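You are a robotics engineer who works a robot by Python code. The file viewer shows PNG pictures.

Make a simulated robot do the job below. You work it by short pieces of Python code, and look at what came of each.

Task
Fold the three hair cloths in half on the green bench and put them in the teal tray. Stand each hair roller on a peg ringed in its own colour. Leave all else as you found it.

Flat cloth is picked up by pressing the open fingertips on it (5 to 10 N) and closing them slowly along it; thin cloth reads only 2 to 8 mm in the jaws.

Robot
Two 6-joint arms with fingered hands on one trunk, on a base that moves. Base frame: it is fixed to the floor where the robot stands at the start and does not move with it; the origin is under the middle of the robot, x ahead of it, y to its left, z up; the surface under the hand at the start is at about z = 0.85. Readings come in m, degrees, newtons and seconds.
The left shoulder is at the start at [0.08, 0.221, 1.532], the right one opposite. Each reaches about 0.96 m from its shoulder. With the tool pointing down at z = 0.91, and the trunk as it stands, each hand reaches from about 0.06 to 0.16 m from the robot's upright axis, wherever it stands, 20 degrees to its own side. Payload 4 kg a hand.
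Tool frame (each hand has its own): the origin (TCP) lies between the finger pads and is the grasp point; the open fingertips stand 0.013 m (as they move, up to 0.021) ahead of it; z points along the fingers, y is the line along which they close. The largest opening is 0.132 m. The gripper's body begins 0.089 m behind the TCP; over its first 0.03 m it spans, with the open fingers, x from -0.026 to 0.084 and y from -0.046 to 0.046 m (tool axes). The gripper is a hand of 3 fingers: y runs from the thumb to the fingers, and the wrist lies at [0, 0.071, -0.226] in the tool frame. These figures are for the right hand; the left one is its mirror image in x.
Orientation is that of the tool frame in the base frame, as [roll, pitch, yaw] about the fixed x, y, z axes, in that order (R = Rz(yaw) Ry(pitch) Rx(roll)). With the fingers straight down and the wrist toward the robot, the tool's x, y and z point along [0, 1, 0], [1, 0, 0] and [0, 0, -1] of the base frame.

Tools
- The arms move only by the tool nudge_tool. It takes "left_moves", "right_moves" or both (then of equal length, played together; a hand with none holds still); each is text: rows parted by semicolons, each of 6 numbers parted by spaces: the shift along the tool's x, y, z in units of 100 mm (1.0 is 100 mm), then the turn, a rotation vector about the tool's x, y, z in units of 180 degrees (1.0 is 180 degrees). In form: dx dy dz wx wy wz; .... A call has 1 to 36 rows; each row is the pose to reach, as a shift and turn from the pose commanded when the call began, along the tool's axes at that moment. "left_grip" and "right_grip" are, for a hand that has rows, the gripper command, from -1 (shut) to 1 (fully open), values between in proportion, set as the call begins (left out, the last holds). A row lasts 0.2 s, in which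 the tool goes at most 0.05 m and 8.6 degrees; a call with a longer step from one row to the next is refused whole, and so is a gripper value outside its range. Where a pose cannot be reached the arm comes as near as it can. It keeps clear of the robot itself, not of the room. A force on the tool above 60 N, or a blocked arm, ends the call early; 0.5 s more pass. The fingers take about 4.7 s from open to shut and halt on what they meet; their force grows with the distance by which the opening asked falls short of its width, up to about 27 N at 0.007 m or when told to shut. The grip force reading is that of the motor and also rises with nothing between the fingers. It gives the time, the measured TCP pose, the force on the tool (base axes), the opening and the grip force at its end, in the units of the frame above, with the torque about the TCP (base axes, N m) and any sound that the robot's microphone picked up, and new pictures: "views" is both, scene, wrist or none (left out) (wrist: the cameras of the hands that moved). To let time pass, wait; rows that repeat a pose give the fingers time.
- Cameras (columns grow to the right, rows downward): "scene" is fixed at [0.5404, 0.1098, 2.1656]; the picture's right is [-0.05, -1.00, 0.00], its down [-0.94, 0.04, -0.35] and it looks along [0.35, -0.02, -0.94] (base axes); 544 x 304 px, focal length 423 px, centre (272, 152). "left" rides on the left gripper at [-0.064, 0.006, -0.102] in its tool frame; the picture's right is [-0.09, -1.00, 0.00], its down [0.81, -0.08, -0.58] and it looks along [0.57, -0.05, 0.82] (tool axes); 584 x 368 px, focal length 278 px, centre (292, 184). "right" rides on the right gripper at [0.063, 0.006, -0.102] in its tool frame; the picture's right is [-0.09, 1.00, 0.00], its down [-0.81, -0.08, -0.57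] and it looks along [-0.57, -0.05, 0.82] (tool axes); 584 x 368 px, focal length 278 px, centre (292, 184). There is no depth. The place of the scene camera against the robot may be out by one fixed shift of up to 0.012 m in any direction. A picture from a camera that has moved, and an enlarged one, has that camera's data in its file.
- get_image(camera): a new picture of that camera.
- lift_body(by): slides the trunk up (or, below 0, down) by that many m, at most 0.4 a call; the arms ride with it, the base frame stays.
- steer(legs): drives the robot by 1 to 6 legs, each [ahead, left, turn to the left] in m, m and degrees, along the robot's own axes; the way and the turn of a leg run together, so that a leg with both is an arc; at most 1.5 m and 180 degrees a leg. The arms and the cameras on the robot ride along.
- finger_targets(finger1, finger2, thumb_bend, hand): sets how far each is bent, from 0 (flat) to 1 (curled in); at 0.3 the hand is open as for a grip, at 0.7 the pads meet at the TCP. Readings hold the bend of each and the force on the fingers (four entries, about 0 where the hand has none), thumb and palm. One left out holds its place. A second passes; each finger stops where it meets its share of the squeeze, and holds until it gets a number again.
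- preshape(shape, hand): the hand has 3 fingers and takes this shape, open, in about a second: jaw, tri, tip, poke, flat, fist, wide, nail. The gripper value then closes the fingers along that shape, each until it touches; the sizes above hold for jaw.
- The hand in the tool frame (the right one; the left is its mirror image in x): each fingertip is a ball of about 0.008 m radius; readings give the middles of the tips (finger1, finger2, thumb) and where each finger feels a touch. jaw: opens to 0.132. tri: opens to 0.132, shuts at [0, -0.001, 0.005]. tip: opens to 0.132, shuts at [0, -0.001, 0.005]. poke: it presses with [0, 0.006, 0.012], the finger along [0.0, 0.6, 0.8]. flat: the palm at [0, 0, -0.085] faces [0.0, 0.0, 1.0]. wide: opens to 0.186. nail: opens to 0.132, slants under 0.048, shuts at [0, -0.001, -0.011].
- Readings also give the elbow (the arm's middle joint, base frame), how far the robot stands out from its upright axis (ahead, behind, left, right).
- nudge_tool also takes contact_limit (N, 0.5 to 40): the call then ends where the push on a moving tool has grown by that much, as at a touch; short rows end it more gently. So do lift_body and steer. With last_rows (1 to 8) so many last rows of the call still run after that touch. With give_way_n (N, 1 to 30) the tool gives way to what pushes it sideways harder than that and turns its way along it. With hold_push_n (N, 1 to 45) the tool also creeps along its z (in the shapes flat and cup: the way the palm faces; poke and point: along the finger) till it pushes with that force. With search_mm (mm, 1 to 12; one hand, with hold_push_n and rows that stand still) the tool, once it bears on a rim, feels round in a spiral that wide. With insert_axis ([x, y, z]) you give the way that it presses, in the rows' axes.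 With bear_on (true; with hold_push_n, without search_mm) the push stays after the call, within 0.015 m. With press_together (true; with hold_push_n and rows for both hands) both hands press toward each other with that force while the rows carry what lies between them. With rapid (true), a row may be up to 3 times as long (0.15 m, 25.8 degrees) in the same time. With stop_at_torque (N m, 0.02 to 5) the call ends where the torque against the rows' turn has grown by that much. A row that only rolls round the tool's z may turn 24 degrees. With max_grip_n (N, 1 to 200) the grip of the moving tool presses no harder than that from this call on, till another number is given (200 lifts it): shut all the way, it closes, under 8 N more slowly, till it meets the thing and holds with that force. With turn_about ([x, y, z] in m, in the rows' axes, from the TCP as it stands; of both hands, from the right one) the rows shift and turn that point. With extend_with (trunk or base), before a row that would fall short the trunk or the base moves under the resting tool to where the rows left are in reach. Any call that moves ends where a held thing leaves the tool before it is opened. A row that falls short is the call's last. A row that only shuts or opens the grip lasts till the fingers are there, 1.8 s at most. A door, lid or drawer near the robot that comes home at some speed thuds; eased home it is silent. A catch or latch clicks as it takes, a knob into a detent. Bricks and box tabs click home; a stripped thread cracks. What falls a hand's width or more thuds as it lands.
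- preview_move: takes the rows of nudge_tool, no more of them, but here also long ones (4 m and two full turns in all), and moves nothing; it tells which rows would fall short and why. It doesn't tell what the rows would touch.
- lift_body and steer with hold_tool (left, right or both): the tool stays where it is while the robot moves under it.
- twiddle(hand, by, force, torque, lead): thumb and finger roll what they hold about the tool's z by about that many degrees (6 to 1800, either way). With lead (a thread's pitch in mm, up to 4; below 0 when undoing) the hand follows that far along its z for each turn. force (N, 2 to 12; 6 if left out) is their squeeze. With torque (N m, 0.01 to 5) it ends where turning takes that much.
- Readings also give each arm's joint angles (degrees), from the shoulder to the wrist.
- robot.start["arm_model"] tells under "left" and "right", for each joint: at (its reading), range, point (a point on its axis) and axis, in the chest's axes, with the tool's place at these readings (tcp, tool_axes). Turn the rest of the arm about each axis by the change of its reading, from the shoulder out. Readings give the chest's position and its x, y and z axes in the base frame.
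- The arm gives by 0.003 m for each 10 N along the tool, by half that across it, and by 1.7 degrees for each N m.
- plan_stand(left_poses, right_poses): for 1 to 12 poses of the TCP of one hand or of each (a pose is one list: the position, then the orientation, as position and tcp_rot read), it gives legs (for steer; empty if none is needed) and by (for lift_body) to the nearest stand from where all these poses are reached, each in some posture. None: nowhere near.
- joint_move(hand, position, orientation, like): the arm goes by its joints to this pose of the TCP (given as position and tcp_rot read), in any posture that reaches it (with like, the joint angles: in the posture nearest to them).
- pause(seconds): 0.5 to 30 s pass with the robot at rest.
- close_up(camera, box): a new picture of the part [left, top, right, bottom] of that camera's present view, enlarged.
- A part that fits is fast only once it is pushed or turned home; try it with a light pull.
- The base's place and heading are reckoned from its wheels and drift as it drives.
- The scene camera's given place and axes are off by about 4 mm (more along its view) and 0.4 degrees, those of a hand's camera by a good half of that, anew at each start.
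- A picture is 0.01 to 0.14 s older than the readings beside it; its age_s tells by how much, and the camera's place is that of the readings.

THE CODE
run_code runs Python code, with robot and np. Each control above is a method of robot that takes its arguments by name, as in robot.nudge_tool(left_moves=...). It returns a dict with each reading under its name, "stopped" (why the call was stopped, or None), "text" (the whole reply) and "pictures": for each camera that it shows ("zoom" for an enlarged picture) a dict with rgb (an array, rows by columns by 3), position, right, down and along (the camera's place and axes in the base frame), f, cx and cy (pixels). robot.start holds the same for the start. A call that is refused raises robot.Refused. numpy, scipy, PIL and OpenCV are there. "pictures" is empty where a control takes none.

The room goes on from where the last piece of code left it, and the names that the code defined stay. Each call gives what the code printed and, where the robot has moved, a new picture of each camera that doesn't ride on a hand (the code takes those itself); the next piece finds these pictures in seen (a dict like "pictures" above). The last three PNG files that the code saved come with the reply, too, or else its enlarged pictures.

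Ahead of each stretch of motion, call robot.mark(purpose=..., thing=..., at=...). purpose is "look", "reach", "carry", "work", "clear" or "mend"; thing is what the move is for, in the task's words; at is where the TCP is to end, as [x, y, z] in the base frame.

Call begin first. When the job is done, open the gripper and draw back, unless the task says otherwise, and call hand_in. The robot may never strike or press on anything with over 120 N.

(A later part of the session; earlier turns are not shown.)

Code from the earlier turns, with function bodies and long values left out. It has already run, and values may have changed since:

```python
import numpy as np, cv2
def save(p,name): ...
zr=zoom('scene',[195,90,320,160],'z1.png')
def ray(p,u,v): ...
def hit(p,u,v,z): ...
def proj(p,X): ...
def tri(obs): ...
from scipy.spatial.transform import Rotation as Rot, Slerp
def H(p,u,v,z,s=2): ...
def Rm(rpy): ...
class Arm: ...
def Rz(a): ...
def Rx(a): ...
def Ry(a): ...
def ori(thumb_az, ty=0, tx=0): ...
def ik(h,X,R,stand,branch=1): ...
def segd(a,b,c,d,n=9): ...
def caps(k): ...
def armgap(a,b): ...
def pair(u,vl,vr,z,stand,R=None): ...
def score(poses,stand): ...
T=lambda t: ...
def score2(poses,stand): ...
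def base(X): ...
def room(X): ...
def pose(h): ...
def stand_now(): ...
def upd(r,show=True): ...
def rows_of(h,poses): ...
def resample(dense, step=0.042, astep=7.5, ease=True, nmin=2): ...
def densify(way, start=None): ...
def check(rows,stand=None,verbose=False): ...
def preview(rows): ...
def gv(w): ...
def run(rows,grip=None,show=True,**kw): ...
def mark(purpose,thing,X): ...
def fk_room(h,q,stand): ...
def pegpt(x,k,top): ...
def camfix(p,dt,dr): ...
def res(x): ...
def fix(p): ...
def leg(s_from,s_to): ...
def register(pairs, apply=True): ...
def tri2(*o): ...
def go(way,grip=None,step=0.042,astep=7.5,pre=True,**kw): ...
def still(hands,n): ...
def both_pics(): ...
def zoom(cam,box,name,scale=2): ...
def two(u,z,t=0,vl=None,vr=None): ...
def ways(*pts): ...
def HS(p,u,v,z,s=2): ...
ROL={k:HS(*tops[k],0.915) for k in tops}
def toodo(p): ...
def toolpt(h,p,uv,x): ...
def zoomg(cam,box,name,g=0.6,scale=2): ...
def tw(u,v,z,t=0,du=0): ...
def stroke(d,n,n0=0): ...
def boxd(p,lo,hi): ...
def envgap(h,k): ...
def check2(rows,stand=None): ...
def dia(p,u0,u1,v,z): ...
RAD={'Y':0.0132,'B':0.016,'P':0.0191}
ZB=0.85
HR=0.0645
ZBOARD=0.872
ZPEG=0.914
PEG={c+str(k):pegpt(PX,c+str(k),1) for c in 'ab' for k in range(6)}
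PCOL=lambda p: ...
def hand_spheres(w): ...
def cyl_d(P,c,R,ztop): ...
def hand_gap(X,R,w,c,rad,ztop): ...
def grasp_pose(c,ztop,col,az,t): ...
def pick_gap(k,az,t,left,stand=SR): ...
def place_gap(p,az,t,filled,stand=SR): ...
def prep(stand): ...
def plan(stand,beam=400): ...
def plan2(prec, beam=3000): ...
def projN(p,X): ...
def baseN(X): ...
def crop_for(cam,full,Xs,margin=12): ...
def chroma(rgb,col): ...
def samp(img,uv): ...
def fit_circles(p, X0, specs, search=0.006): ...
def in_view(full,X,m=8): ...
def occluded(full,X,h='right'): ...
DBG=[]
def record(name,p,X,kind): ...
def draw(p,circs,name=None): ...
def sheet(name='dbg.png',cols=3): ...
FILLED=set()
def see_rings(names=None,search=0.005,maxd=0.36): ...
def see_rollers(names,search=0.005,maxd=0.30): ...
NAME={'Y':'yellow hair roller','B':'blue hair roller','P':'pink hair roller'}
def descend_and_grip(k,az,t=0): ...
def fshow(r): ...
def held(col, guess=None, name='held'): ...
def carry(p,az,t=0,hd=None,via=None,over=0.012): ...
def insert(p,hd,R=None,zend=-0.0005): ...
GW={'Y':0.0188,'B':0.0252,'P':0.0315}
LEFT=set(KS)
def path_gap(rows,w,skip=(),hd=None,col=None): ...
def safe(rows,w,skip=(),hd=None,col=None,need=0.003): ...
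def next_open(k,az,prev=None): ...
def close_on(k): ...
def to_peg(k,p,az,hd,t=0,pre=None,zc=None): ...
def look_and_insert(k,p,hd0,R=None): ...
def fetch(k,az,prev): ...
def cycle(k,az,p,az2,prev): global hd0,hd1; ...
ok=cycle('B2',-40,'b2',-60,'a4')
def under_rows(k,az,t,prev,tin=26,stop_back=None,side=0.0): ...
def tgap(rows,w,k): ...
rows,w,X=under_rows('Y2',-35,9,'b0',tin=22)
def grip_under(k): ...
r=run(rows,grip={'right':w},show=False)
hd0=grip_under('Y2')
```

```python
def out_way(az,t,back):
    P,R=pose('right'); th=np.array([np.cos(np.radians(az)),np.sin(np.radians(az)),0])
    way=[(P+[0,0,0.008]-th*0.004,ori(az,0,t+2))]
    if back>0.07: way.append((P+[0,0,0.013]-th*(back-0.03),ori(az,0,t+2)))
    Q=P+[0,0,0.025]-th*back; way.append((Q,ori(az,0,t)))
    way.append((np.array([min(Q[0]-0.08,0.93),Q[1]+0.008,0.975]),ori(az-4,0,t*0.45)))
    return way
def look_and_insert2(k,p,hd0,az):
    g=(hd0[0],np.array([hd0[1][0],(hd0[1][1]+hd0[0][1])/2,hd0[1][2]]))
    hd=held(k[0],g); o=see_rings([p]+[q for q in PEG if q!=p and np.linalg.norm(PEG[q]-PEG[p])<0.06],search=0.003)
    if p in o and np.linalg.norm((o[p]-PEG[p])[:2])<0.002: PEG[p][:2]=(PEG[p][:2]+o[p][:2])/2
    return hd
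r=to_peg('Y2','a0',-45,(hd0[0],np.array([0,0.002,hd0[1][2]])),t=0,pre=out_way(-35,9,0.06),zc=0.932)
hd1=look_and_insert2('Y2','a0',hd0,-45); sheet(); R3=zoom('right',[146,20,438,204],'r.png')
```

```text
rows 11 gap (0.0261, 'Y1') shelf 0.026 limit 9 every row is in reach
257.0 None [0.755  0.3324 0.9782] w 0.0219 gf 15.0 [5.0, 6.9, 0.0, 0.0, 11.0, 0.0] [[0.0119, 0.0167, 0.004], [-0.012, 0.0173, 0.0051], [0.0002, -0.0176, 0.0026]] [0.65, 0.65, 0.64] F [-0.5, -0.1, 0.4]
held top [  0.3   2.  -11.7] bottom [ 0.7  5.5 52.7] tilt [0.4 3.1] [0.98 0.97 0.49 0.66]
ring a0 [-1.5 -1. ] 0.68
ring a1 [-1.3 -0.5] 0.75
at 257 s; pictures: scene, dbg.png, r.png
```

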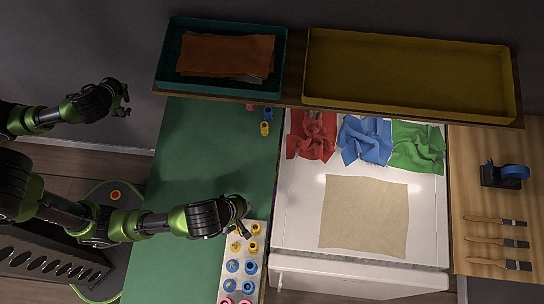

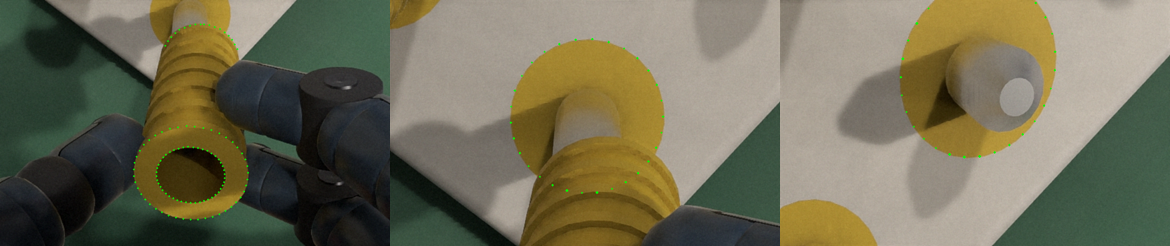

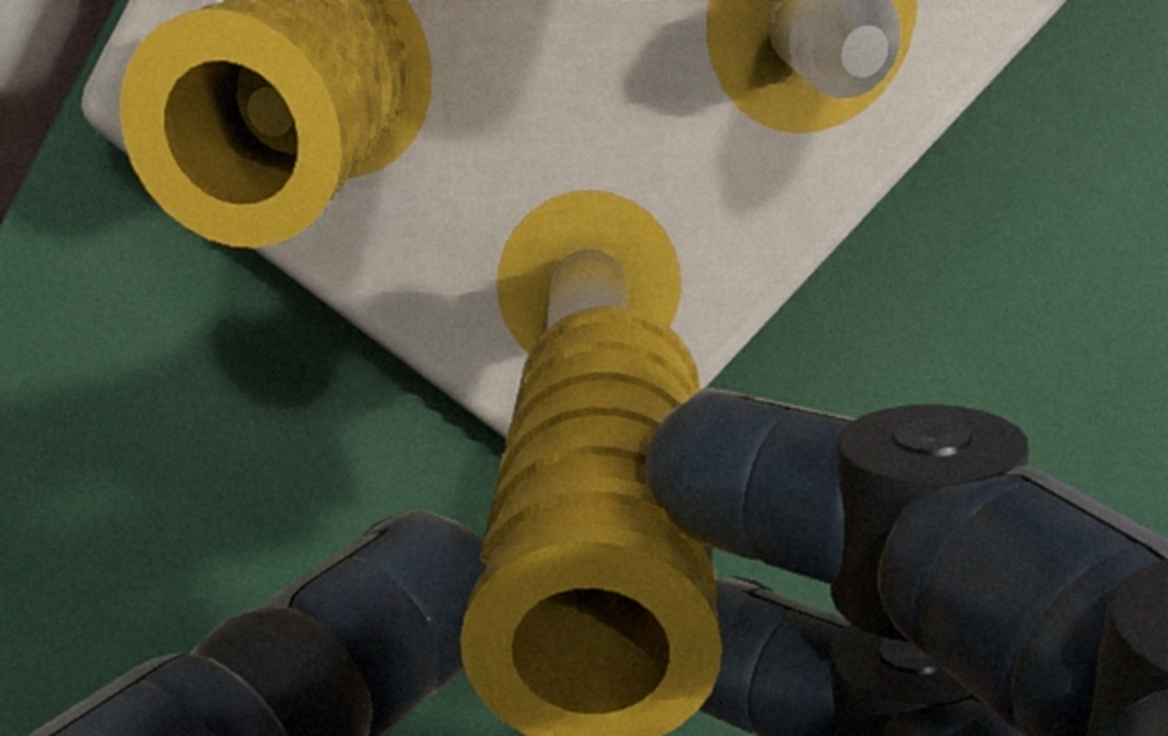

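```python
def insert_tilted(p,hd,az):
    t=np.degrees(np.arctan2(hd[1][1]-hd[0][1],hd[1][2]-hd[0][2]))+0.3; print('lean',t)
    R=ori(az,0,t); top,b=hd; bb=b+[0.0005,0,0]
    X1=np.array([*PEG[p][:2],ZPEG+0.002])-R@bb; X2=np.array([*PEG[p][:2],ZBOARD+HR/2])-R@((bb+top)/2)
    P,R0=pose('right'); sl=Slerp([0,1],Rot.from_matrix([R0,R])); nr=max(1,int(np.ceil(np.degrees(Rot.from_matrix(R0.T@R).magnitude())/3)))
    L=[(P+(X1-P)*(i+1)/nr,sl((i+1)/nr).as_matrix()) for i in range(nr)]+[(X1+(X2-X1)*(i+1)/8,R) for i in range(8)]
    print('  gap',path_gap({'right':L},2*RAD[PCOL(p)]+0.008,(p,)))
    r=run({'right':L},contact_limit=4,show=False); fshow(r); print('aim',X2); return r
r=insert_tilted('a0',hd1,-45); R3=zoom('right',[146,40,438,224],'r1.png',1)
if not r['stopped']:
    FILLED.add('a0')
    rows,w,X=under_rows('Y1',-40,14,'a0',tin=24)
    print('target gap',tgap(rows,w,'Y1')); safe(rows,w,skip=('Y1','a0'))
    mark('reach',NAME['Y'],X)
    r=run(rows,grip={'right':w},show=False); fshow(r)
    GW['Y']=0.0192
    hd0=grip_under('Y1'); sheet(); R3=zoom('right',[0,0,584,368],'r.png')
```

```text
lean 3.4474412447208453
  gap (0.0166, 'a1')
259.6 None [0.7558 0.3318 0.9254] w 0.0219 gf 15.2 [5.8, 7.3, 0.0, 0.0, 11.4, 0.0] [[0.0119, 0.0167, 0.004], [-0.0116, 0.0173, 0.0043], [0.0002, -0.0176, 0.0026]] [0.65, 0.65, 0.64] F [-1.0, 0.4, 1.4]
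aim [0.7558 0.3325 0.9249]
target gap 0.007612665216078616
  rows 16 gap (0.0097, 'B1') shelf 0.012 limit 6 every row is in reach
264.1 None [1.0917 0.2928 0.9039] w 0.0414 gf 0.2 [0.0, 0.0, 0.0, 0.1, 0.0, 0.0] [[0.0117, 0.0283, 0.0055], [-0.0118, 0.0282, 0.0051], [0.0002, -0.029, 0.0039]] [0.58, 0.58, 0.58] F [0.7, -0.5, 0.5]
roller P0 [ 4.2 -1.3] 0.59
roller Y1 [0.4 0.2] 0.84
axis at tips [0.0007 0.0014 0.005 ]
265.7 None [1.0918 0.2928 0.9038] w 0.0216 gf 8.4 [3.6, 3.4, 0.0, 0.0, 6.9, 0.0] [[0.0116, 0.0171, 0.0048], [-0.0117, 0.0175, 0.0047], [-0.0002, -0.0172, 0.0021]] [0.64, 0.64, 0.64] F [0.8, -0.6, 0.4]
held top [ -0.1   1.9 -13. ] bottom [-0.1  8.7 51.2] tilt [0. 6.] [0.94 0.97 0.43 0.94]
at 266 s; pictures: scene, r1.png, dbg.png, r.png
```

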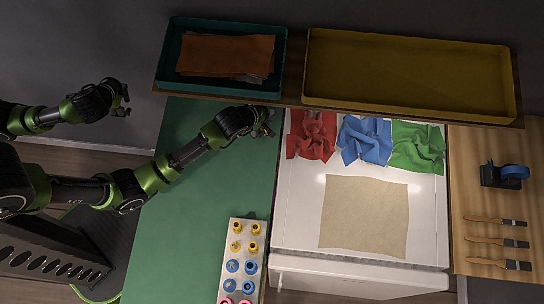

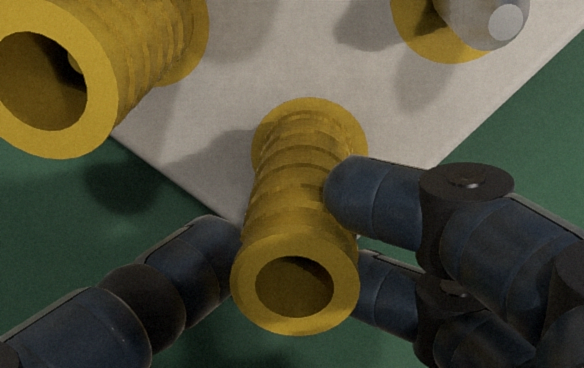

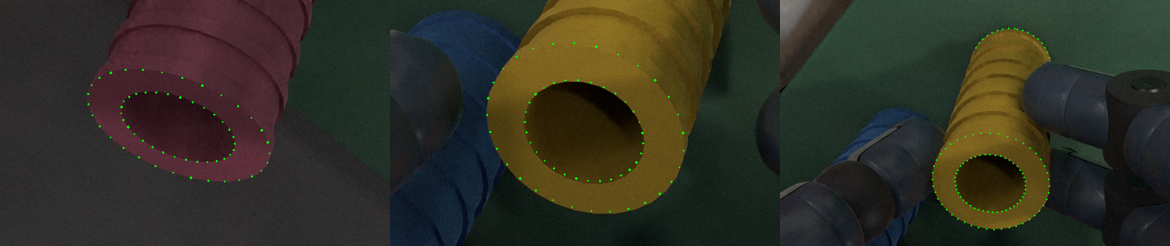

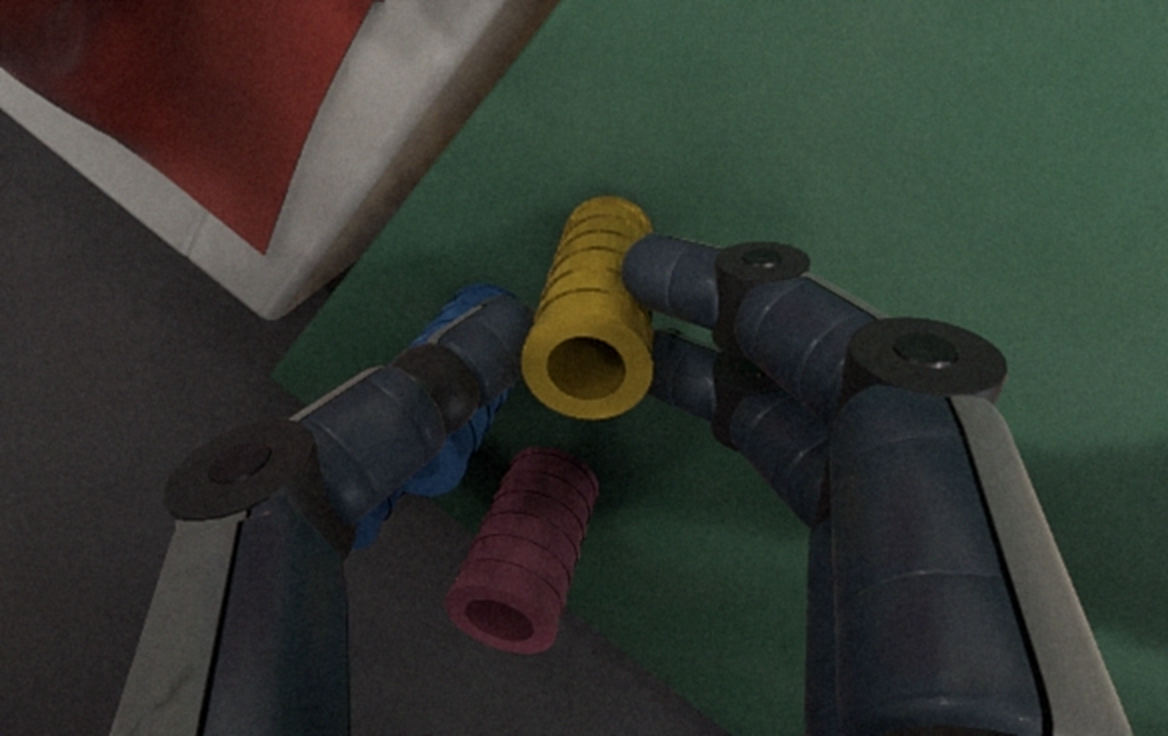

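```python
def to_peg2(k,p,az,hd,t,pre):
    P,R=pose('right'); X,R2=carry(p,az,t,hd,over=0.011); zbot=(R2@hd[1])[2]
    zt_=0.93-zbot
    way=list(pre)+[(np.array([max(X[0]+0.05,min(X[0]+0.12,0.80)),X[1]+0.065,zt_]),ori((az-40)/2,0,t)),(X+[0.008,0.03,0.005],R2),(X,R2)]
    rows=resample(densify({'right':way}),step=0.04,astep=6)
    safe(rows,2*RAD[k[0]],(k,p),hd,k[0],need=0.005)
    mark('carry',NAME[k[0]],X-[0,0,0.052])
    r=run(rows,show=False); fshow(r); LEFT.discard(k); return r
r=to_peg2('Y1','a1',-50,hd0,6,out_way(-40,14,0.085))
hd1=look_and_insert2('Y1','a1',hd0,-50); sheet(); R3=zoom('right',[146,20,438,204],'r.png')
```

```text
rows 14 gap (0.0147, 'B1') shelf 0.015 limit 6 every row is in reach
269.1 None [0.6995 0.3308 0.9765] w 0.0204 gf 4.7 [2.0, 2.0, 0.0, 0.0, 3.3, 0.0] [[0.0125, 0.0174, 0.0055], [-0.0117, 0.0175, 0.0047], [-0.001, -0.0182, 0.0038]] [0.64, 0.64, 0.64] F [0.3, -0.6, 0.3]
held top [  0.4   0.7 -12.2] bottom [-1.3  9.4 51.7] tilt [-1.6  7.7] [0.9  0.7  0.82 0.61]
ring a1 [-1.2 -0.3] 0.73
ring a2 [-0.8  0.1] 0.65
at 269 s; pictures: scene, dbg.png, r.png
```

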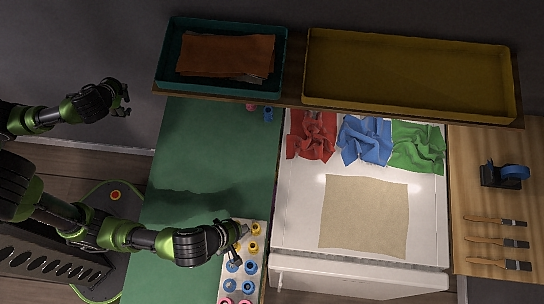

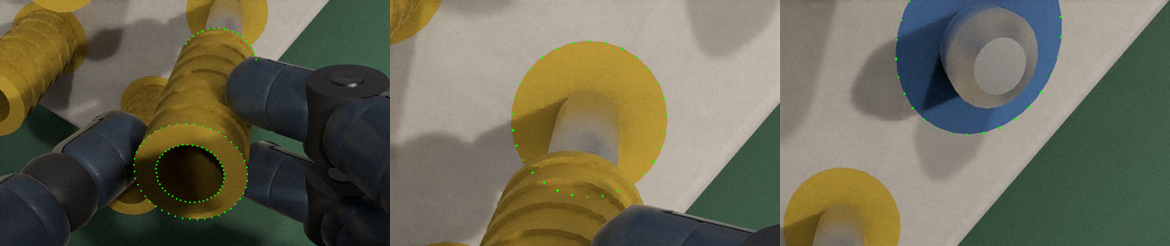

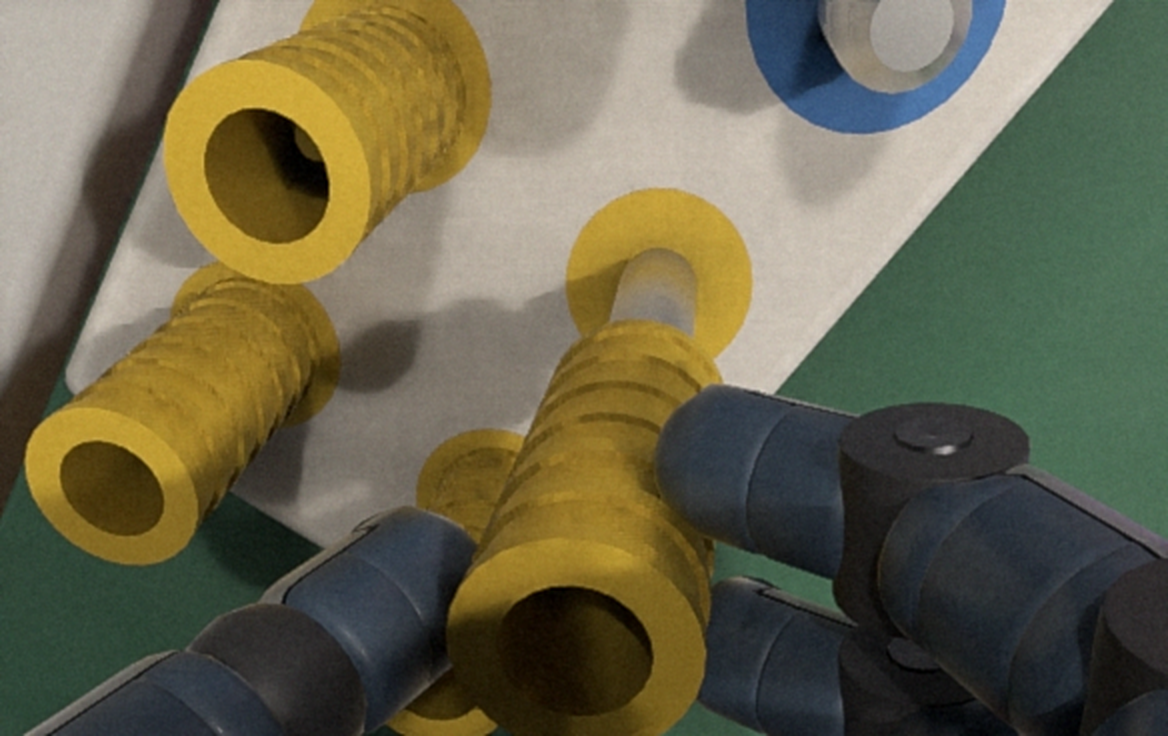

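```python
r=insert_tilted('a1',hd1,-50); R3=zoom('right',[146,40,438,224],'r1.png',1)
if not r['stopped']:
    FILLED.add('a1')
    rows,w,X=under_rows('P0',-30,18,'a1',tin=28)
    print('target gap',tgap(rows,w,'P0')); safe(rows,w,skip=('P0','a1'))
    for P,R in rows['right'][-6:]: k_=ik('right',P,R,stand_now()); print(P,k_['W'],round(envgap('right',k_),3),k_['q'].round(),round(k_['D'],3))
    print(ROL['P0'],HS(zr,489,143,.85))
```

```text
lean 8.059737542262999
  gap (0.0149, 'a2')
271.6 None [0.6983 0.3326 0.9247] w 0.0204 gf 5.2 [2.3, 1.7, 0.0, 0.1, 3.4, 0.0] [[0.0125, 0.0174, 0.0055], [-0.0117, 0.0175, 0.0047], [-0.001, -0.0182, 0.0038]] [0.64, 0.64, 0.64] F [-0.3, -0.6, 1.7]
aim [0.6985 0.3321 0.9245]
target gap 0.006286264461024265
  rows 21 gap (0.013, 'a2') shelf 0.015 limit 8 every row is in reach
[1.1069 0.4022 0.933 ] [0.9612 0.4865 1.0989] 0.039 [  6.   0. 106.  20. -41. 159.] 0.493
[1.1362 0.3855 0.9301] [0.9905 0.4698 1.0961] 0.023 [  5.   5. 100.  19. -39. 160.] 0.52
[1.163  0.3651 0.9268] [1.0173 0.4493 1.0927] 0.016 [  5.  10.  93.  19. -37. 160.] 0.549
[1.1831 0.3519 0.9168] [1.0457 0.4314 1.092 ] 0.016 [  4.  15.  86.  17. -38. 161.] 0.577
[1.1851 0.3508 0.9058] [1.0601 0.4231 1.0929] 0.015 [  3.  18.  82.  15. -42. 163.] 0.59
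[1.1851 0.3508 0.9003] [1.0666 0.4193 1.093 ] 0.015 [  3.  19.  81.  14. -43. 164.] 0.596
[1.1852 0.3507 0.9145] [1.1826 0.3518 0.85  ]
at 272 s; pictures: scene, r1.png
```

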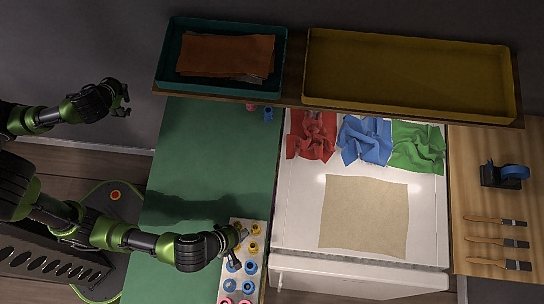

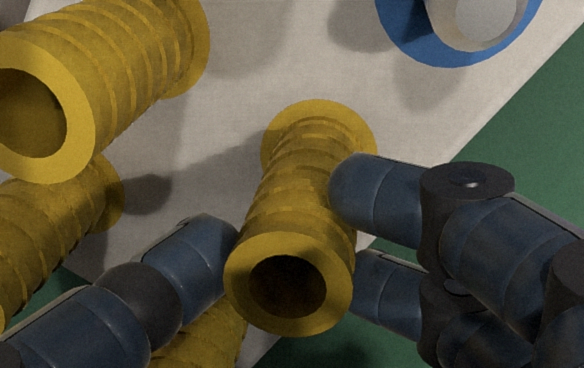

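```python
ROL['P0']=np.array([1.1843,0.351,ZB+HR]); GW.update(P=0.0314,B=0.0254)
rows,w,X=under_rows('P0',-30,18,'a1',tin=28); safe(rows,w,skip=('P0','a1'))
mark('reach',NAME['P'],X)
r=run(rows,grip={'right':w},show=False); fshow(r)
hd0=grip_under('P0') if not r['stopped'] else None
sheet(); R3=zoom('right',[0,0,584,368],'r.png')
```

```text
rows 20 gap (0.013, 'a2') shelf 0.015 limit 8 every row is in reach
278.0 None [1.1852 0.3513 0.9004] w 0.0522 gf 0.0 [0.0, 0.1, 0.1, 0.0, 0.1, 0.1] [[0.0112, 0.0341, 0.0053], [-0.0116, 0.0342, 0.0058], [-0.001, -0.0355, 0.0044]] [0.54, 0.54, 0.54] F [0.3, -1.0, 0.0]
roller B0 [1.6 0.2] 0.74
roller P0 [ 1.7 -0. ] 0.77
axis at tips [-0.0001  0.0007  0.005 ]
279.6 None [1.185  0.3511 0.9004] w 0.0336 gf 7.4 [3.6, 4.2, 0.1, 0.0, 7.5, 0.1] [[0.012, 0.024, 0.0051], [-0.0124, 0.0247, 0.0054], [0.0002, -0.0239, 0.0025]] [0.6, 0.6, 0.6] F [0.5, -0.6, 0.1]
held top [  0.4  -1.1 -16.5] bottom [-1.  12.2 46.6] tilt [-1.2 11.8] [0.88 0.91 0.32 0.84]
at 280 s; pictures: scene, dbg.png, r.png
```

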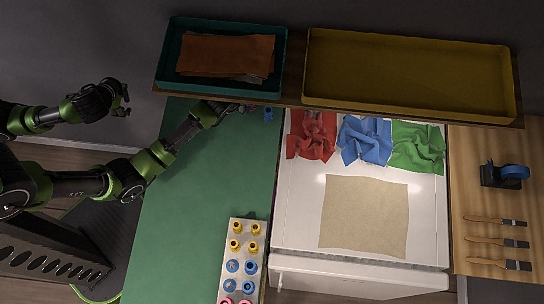

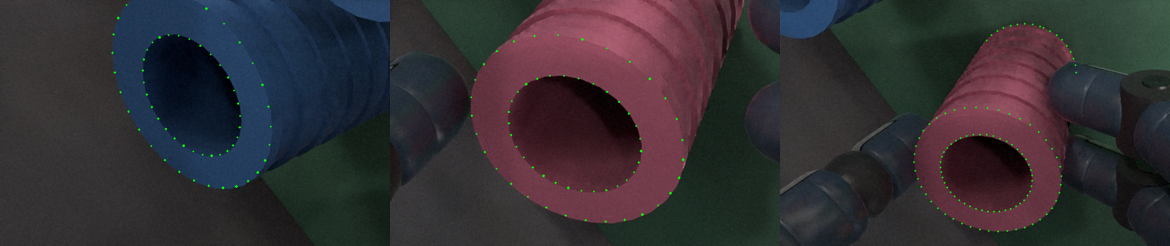

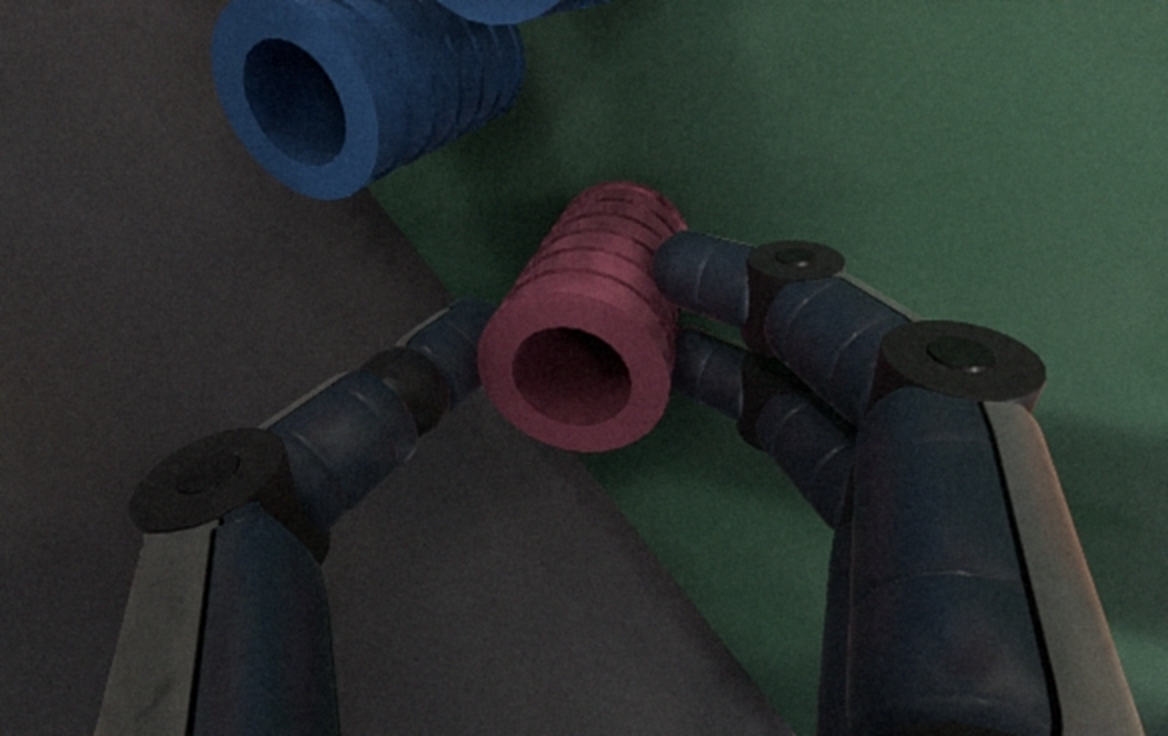

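```python
def look2(k,p,hd0):
    hd=held(k[0],hd0); o=see_rings([p],search=0.003)
    if p in o and np.linalg.norm((o[p]-PEG[p])[:2])<0.002: PEG[p][:2]=(PEG[p][:2]+o[p][:2])/2
    return hd
def to_peg3(k,p,az,hd,t,pre):
    X,R2=carry(p,az,t,hd,over=0.011); zbot=(R2@hd[1])[2]; zt_=0.93-zbot
    way=list(pre)+[(np.array([X[0]+0.10,X[1]+0.07,zt_]),ori(az+3,0,t)),(X+[0.012,0.035,0.005],R2),(X,R2)]
    rows=resample(densify({'right':way}),step=0.044,astep=6)
    safe(rows,2*RAD[k[0]],(k,p),hd,k[0],need=0.005)
    mark('carry',NAME[k[0]],X-[0,0,0.052])
    r=run(rows,show=False); fshow(r); LEFT.discard(k); return r
P,R=pose('right')
pre=[(P+[-0.004,0.002,0.008],ori(-30,0,21)),(P+[-0.08,0.03,0.014],ori(-30,0,21)),(P+[-0.16,0.05,0.024],ori(-32,0,19)),(np.array([0.88,0.41,0.965]),ori(-37,0,14))]
r=to_peg3('P0','a5',-45,hd0,11,pre)
hd1=look2('P0','a5',hd0); sheet(); R3=zoom('right',[146,20,438,204],'r.png')
```

```text
rows 19 gap (0.0165, 'a4') shelf 0.013 limit 8 every row is in reach
284.0 None [0.4731 0.3314 0.9733] w 0.0324 gf 3.2 [1.3, 2.0, 0.0, 0.0, 2.7, 0.1] [[0.012, 0.024, 0.0051], [-0.0124, 0.0247, 0.0054], [-0.0005, -0.0243, 0.0039]] [0.6, 0.6, 0.6] F [0.7, -1.1, 0.0]
held top [  1.   -1.7 -16.2] bottom [-0.6 11.5 47. ] tilt [-1.4 11.7] [0.91 0.69 0.21 0.32]
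ring a5 [0.5 0.1] 0.59
at 284 s; pictures: scene, dbg.png, r.png
```

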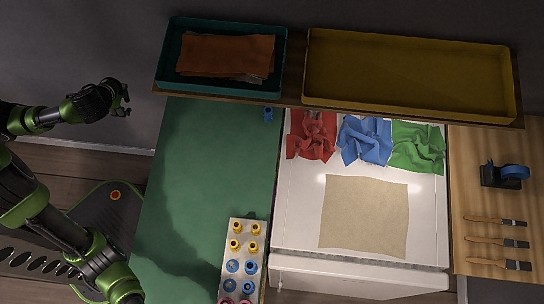

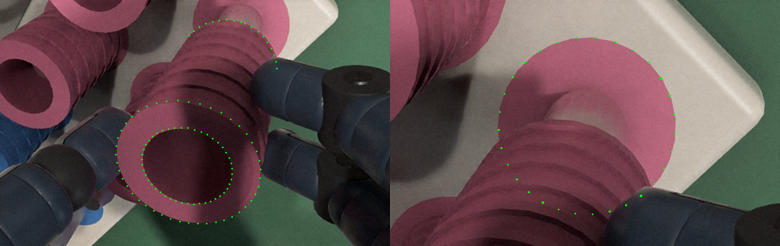

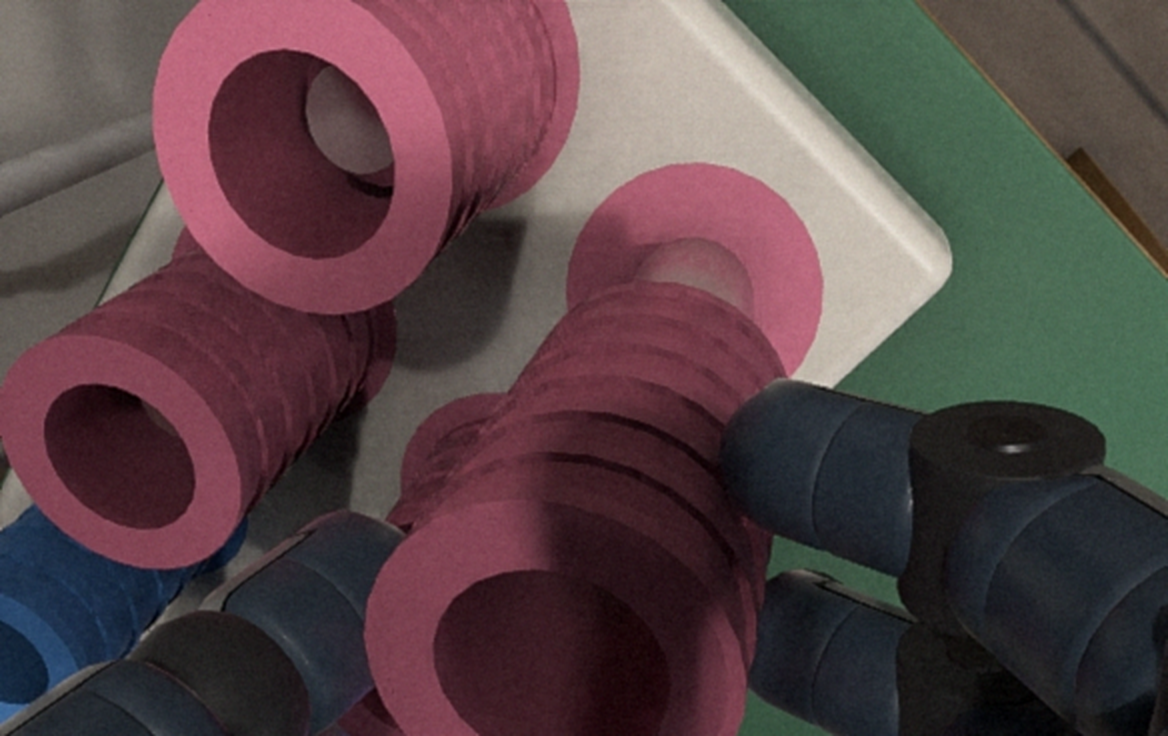

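```python
r=insert_tilted('a5',hd1,-45); R3=zoom('right',[146,40,438,224],'r1.png',1)
if not r['stopped']:
    FILLED.add('a5'); print(ROL['B1'],ROL['B0'])
    ROL['B1']=np.array([1.1462,0.2869,ZB+HR])
    for az in (-35,-38,-41,-44):
        rows,w,X=under_rows('B1',az,17,'a5',tin=28); w=2*RAD['B']+0.012
        ks=[ik('right',P,R,stand_now()) for P,R in rows['right']]
        print(az,'target gap',round(tgap(rows,w,'B1'),4),path_gap(rows,w,('B1','a5')),min(k['m'] for k in ks).round(1),round(min(envgap('right',k) for k in ks),3))
```

```text
lean 12.117594441363043
  gap (0.0118, 'a4')
286.7 None [0.4733 0.3323 0.9207] w 0.0339 gf 6.3 [1.7, 2.0, 0.0, 0.1, 3.0, 0.0] [[0.012, 0.024, 0.0051], [-0.0124, 0.0247, 0.0054], [-0.0005, -0.0243, 0.0039]] [0.61, 0.6, 0.6] F [0.7, -0.5, 0.9]
aim [0.4737 0.3329 0.9203]
[1.1449 0.2874 0.915 ] [1.1956 0.2882 0.9145]
-35 target gap 0.0055 (0.0063, 'B0') 10.7 0.012
-38 target gap 0.0055 (0.0079, 'B0') 5.4 0.011
-41 target gap 0.0055 (0.0094, 'B0') -0.0 0.011
-44 target gap 0.0055 (0.011, 'B0') -6.1 0.011
at 287 s; pictures: scene, r1.png
```

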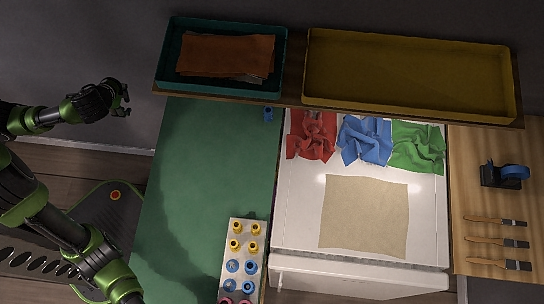

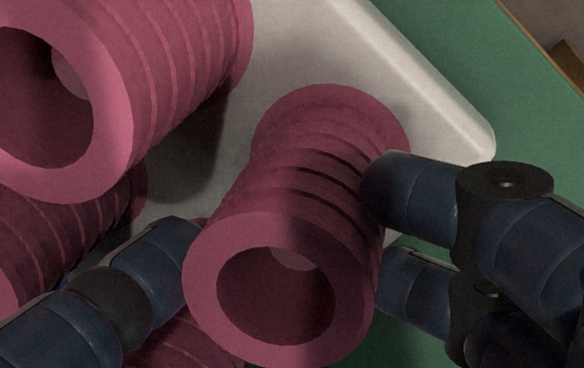

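```python
def pgap(rows,w,p):
    S=hand_spheres(w); return min((cyl_d(S[:,:3]@R.T+P,PEG[p],RAD[PCOL(p)],ZBOARD+HR)-S[:,3]).min() for P,R in rows['right'])
rows,w,X=under_rows('B1',-37,17.5,'a5',tin=28); w=2*RAD['B']+0.0125
print(pgap(rows,w,'a5'),tgap(rows,w,'B1')); safe(rows,w,skip=('B1','a5'))
if pgap(rows,w,'a5')>0.002:
    mark('reach',NAME['B'],X)
    r=run(rows,grip={'right':w},show=False); fshow(r)
    hd0=grip_under('B1') if not r['stopped'] else None
    sheet(); R3=zoom('right',[0,0,584,368],'r.png')
```

```text
0.002459923736917396 0.005666609070164521
  rows 26 gap (0.0073, 'B0') shelf 0.013 limit 7 every row is in reach
292.9 None [1.147  0.2893 0.9011] w 0.0444 gf 0.0 [0.1, 0.1, 0.1, 0.0, 0.0, 0.0] [[0.0117, 0.029, 0.0048], [-0.0117, 0.0292, 0.0052], [0.0, -0.0302, 0.0045]] [0.57, 0.57, 0.56] F [1.4, -0.4, 0.3]
roller B0 [-1.2  0.3] 0.32
roller B1 [ 0.8 -0.2] 0.77
axis at tips [ 0.0021 -0.      0.005 ]
294.5 None [1.147  0.2895 0.9013] w 0.0276 gf 10.5 [5.3, 5.4, 0.0, 0.0, 10.2, 0.0] [[0.0119, 0.0218, 0.0053], [-0.0113, 0.0197, 0.004], [0.0004, -0.02, 0.0022]] [0.62, 0.63, 0.62] F [1.0, 0.0, 0.4]
held top [  0.6   0.2 -14.9] bottom [ 0.8 10.8 48.8] tilt [0.2 9.4] [0.89 0.69 0.11 0.86]
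at 295 s; pictures: scene, dbg.png, r.png
```

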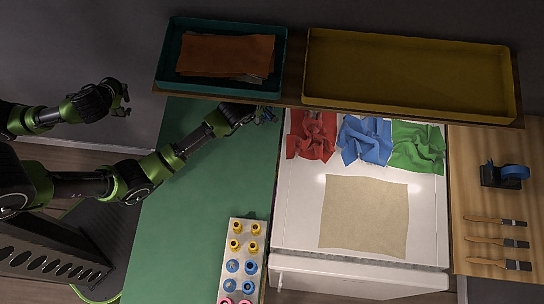

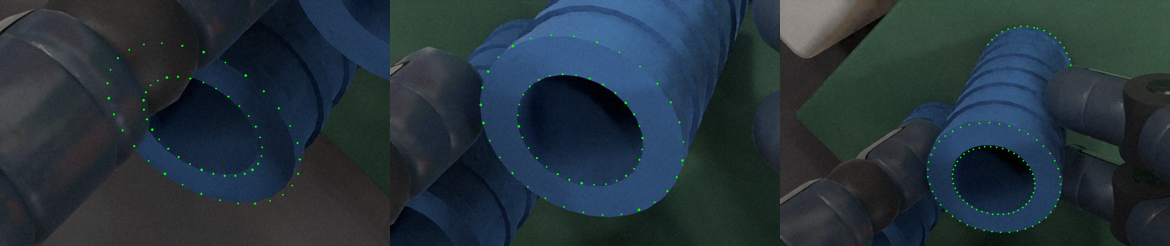

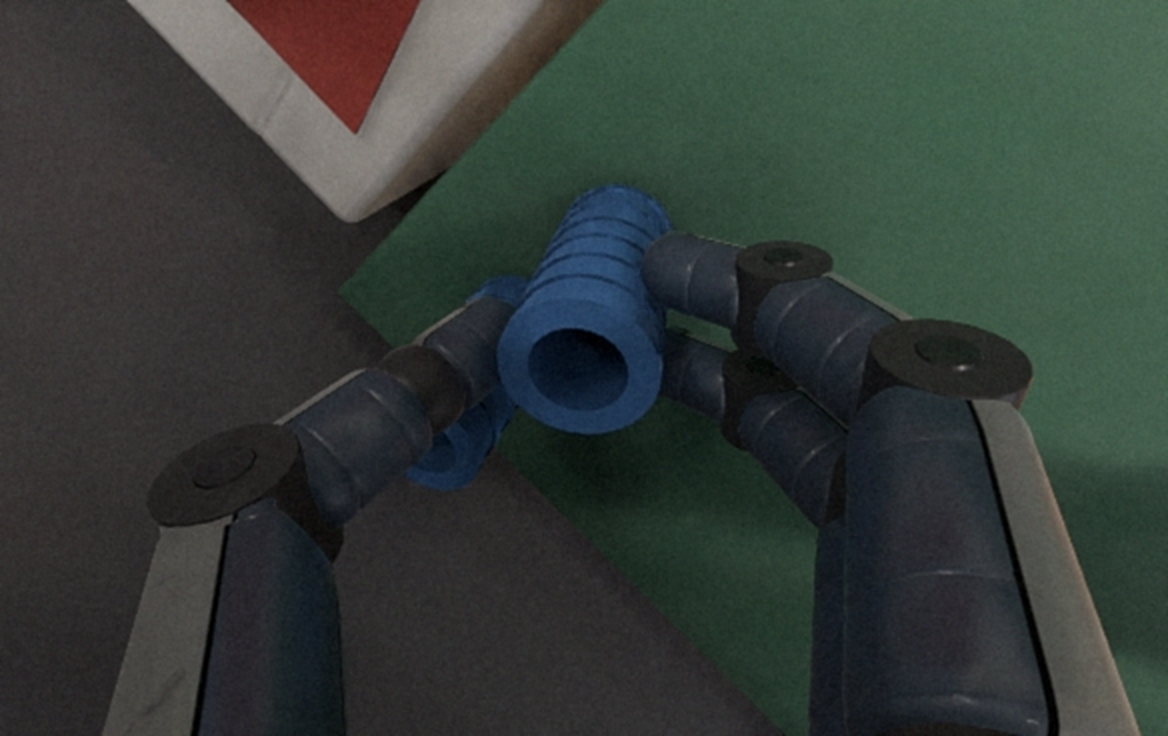

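```python
P,R=pose('right')
pre=[(P+[-0.005,0.003,0.008],ori(-37,0,20.5)),(P+[-0.07,0.04,0.014],ori(-36,0,20.5)),(P+[-0.14,0.08,0.026],ori(-37,0,18)),(np.array([0.88,0.40,0.965]),ori(-41,0,13))]
r=to_peg3('B1','a2',-50,hd0,9.5,pre)
hd1=look2('B1','a2',hd0); sheet(); R3=zoom('right',[146,20,438,204],'r.png')
```

```text
rows 15 gap (0.0089, 'B0') shelf 0.012 limit 8 every row is in reach
298.1 None [0.6442 0.3335 0.9755] w 0.0267 gf 5.4 [2.1, 2.7, 0.0, 0.0, 4.3, 0.0] [[0.0119, 0.0218, 0.0053], [-0.0113, 0.0197, 0.004], [-0.0001, -0.0212, 0.004]] [0.62, 0.63, 0.62] F [0.6, 0.3, 0.4]
held top [  1.8  -0.4 -15. ] bottom [ 0.3 10.7 48.5] tilt [-1.3  9.9] [0.94 0.96 0.76 0.61]
ring a2 [-0.2  0.1] 0.68
at 298 s; pictures: scene, dbg.png, r.png
```

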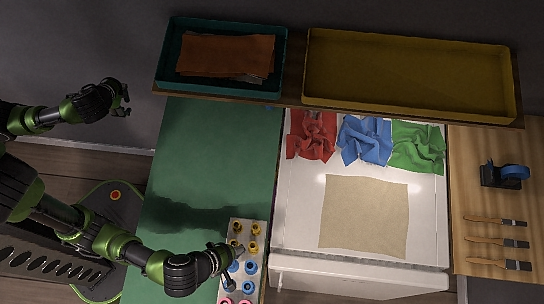

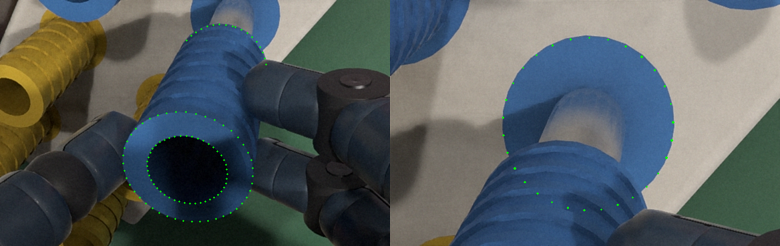

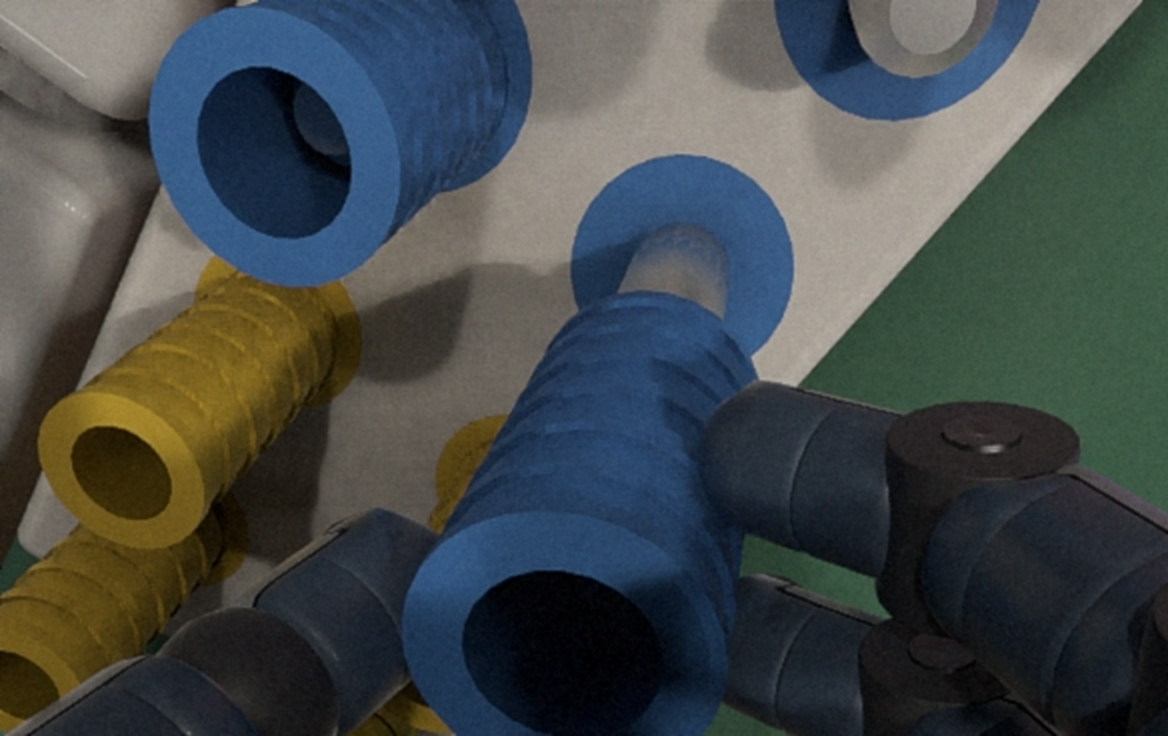

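```python
r=insert_tilted('a2',hd1,-50); R3=zoom('right',[146,40,438,224],'r1.png',1)
if not r['stopped']:
    FILLED.add('a2'); ROL['B0']=np.array([1.1953,0.2878,ZB+HR])
    rows,w,X=under_rows('B0',-33,18,'a2',tin=28)
    # a last short row lets the hand settle on the spot
    print(pgap(rows,w,'a2'),tgap(rows,w,'B0')); safe(rows,w,skip=('B0','a2'))
    S=hand_spheres(w); print('wall',min((1.257-(S[:,:3]@R.T+P)[:,0]-S[:,3]).min() for P,R in rows['right']),max(ik('right',P,R,stand_now())['D'] for P,R in rows['right']))
    mark('reach',NAME['B'],X)
    r=run(rows,grip={'right':w},show=False); fshow(r)
    hd0=grip_under('B0') if not r['stopped'] else None
    sheet(); R3=zoom('right',[0,0,584,368],'r.png')
```

```text
lean 10.221341122789601
  gap (0.0139, 'b2')
300.9 None [0.6433 0.333  0.9217] w 0.0267 gf 5.4 [2.1, 2.6, 0.1, 0.1, 4.3, 0.0] [[0.0119, 0.0218, 0.0053], [-0.0113, 0.0197, 0.004], [-0.0001, -0.0212, 0.004]] [0.62, 0.63, 0.62] F [-0.1, -0.1, 0.2]
aim [0.6436 0.3333 0.9217]
0.006365881111559729 0.006652894067583031
  rows 22 gap (0.0129, 'b2') shelf 0.014 limit 11 every row is in reach
wall 0.01968616387715395 0.6374516274726367
306.6 None [1.1946 0.287  0.8997] w 0.0465 gf 0.1 [0.0, 0.1, 0.0, 0.0, 0.0, 0.1] [[0.0123, 0.0308, 0.0051], [-0.0114, 0.031, 0.0063], [-0.0001, -0.0317, 0.004]] [0.56, 0.56, 0.56] F [1.3, -0.5, 1.0]
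roller B0 [ 0.1 -0.2] 0.68
axis at tips [-0.0009  0.0012  0.005 ]
308.2 None [1.1944 0.2869 0.9001] w 0.0285 gf 17.1 [7.6, 9.5, 0.0, 0.1, 16.3, 0.0] [[0.012, 0.02, 0.0038], [-0.0116, 0.0206, 0.0052], [0.0005, -0.0194, 0.0019]] [0.63, 0.62, 0.62] F [0.9, -0.5, 1.7]
held top [ -1.8   0.1 -16.1] bottom [-1.5 10.  47.7] tilt [0.3 8.8] [ 0.87  0.95 -0.05  0.81]
at 308 s; pictures: scene, r1.png, dbg.png, r.png
```

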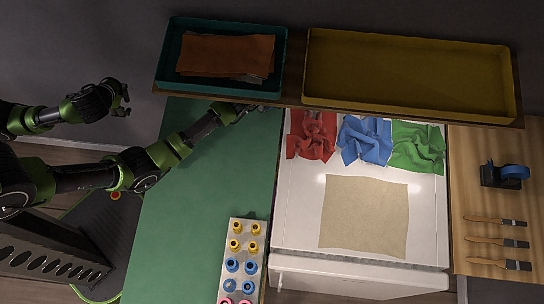

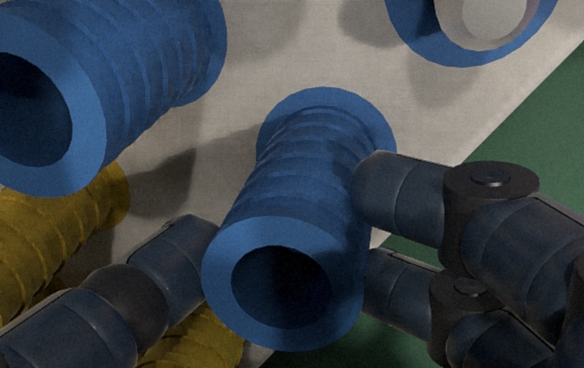

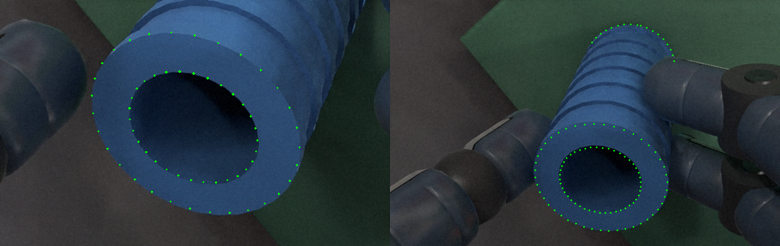

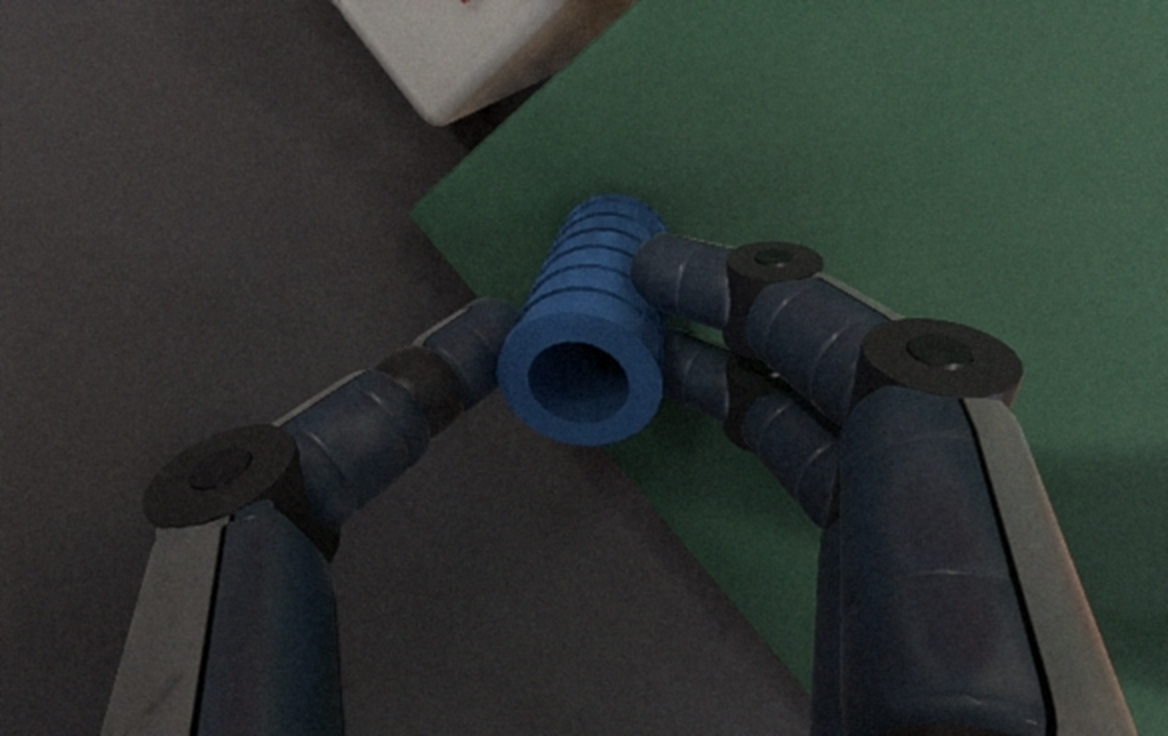

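```python
P,R=pose('right')
pre=[(P+[-0.005,0.003,0.008],ori(-33,0,21)),(P+[-0.08,0.04,0.014],ori(-33,0,21)),(P+[-0.17,0.085,0.025],ori(-36,0,19)),(np.array([0.87,0.405,0.965]),ori(-44,0,13))]
r=to_peg3('B0','a3',-61,hd0,9,pre)
hd1=look2('B0','a3',hd0); sheet(); R3=zoom('right',[146,20,438,204],'r.png')
```

```text
rows 17 gap (0.0218, 'a2') shelf 0.011 limit 12 every row is in reach
312.2 None [0.5854 0.3307 0.9758] w 0.0288 gf 13.2 [4.5, 6.5, 0.0, 0.0, 10.1, 0.1] [[0.012, 0.02, 0.0038], [-0.0116, 0.0206, 0.0052], [-0.0007, -0.0195, 0.0028]] [0.63, 0.62, 0.62] F [0.7, 0.3, 0.1]
held top [  0.3   0.  -17.2] bottom [-1.2 10.4 46.5] tilt [-1.4  9.3] [0.85 0.58 0.88 0.56]
ring a3 [-0.2  0.2] 0.72
at 312 s; pictures: scene, dbg.png, r.png
```

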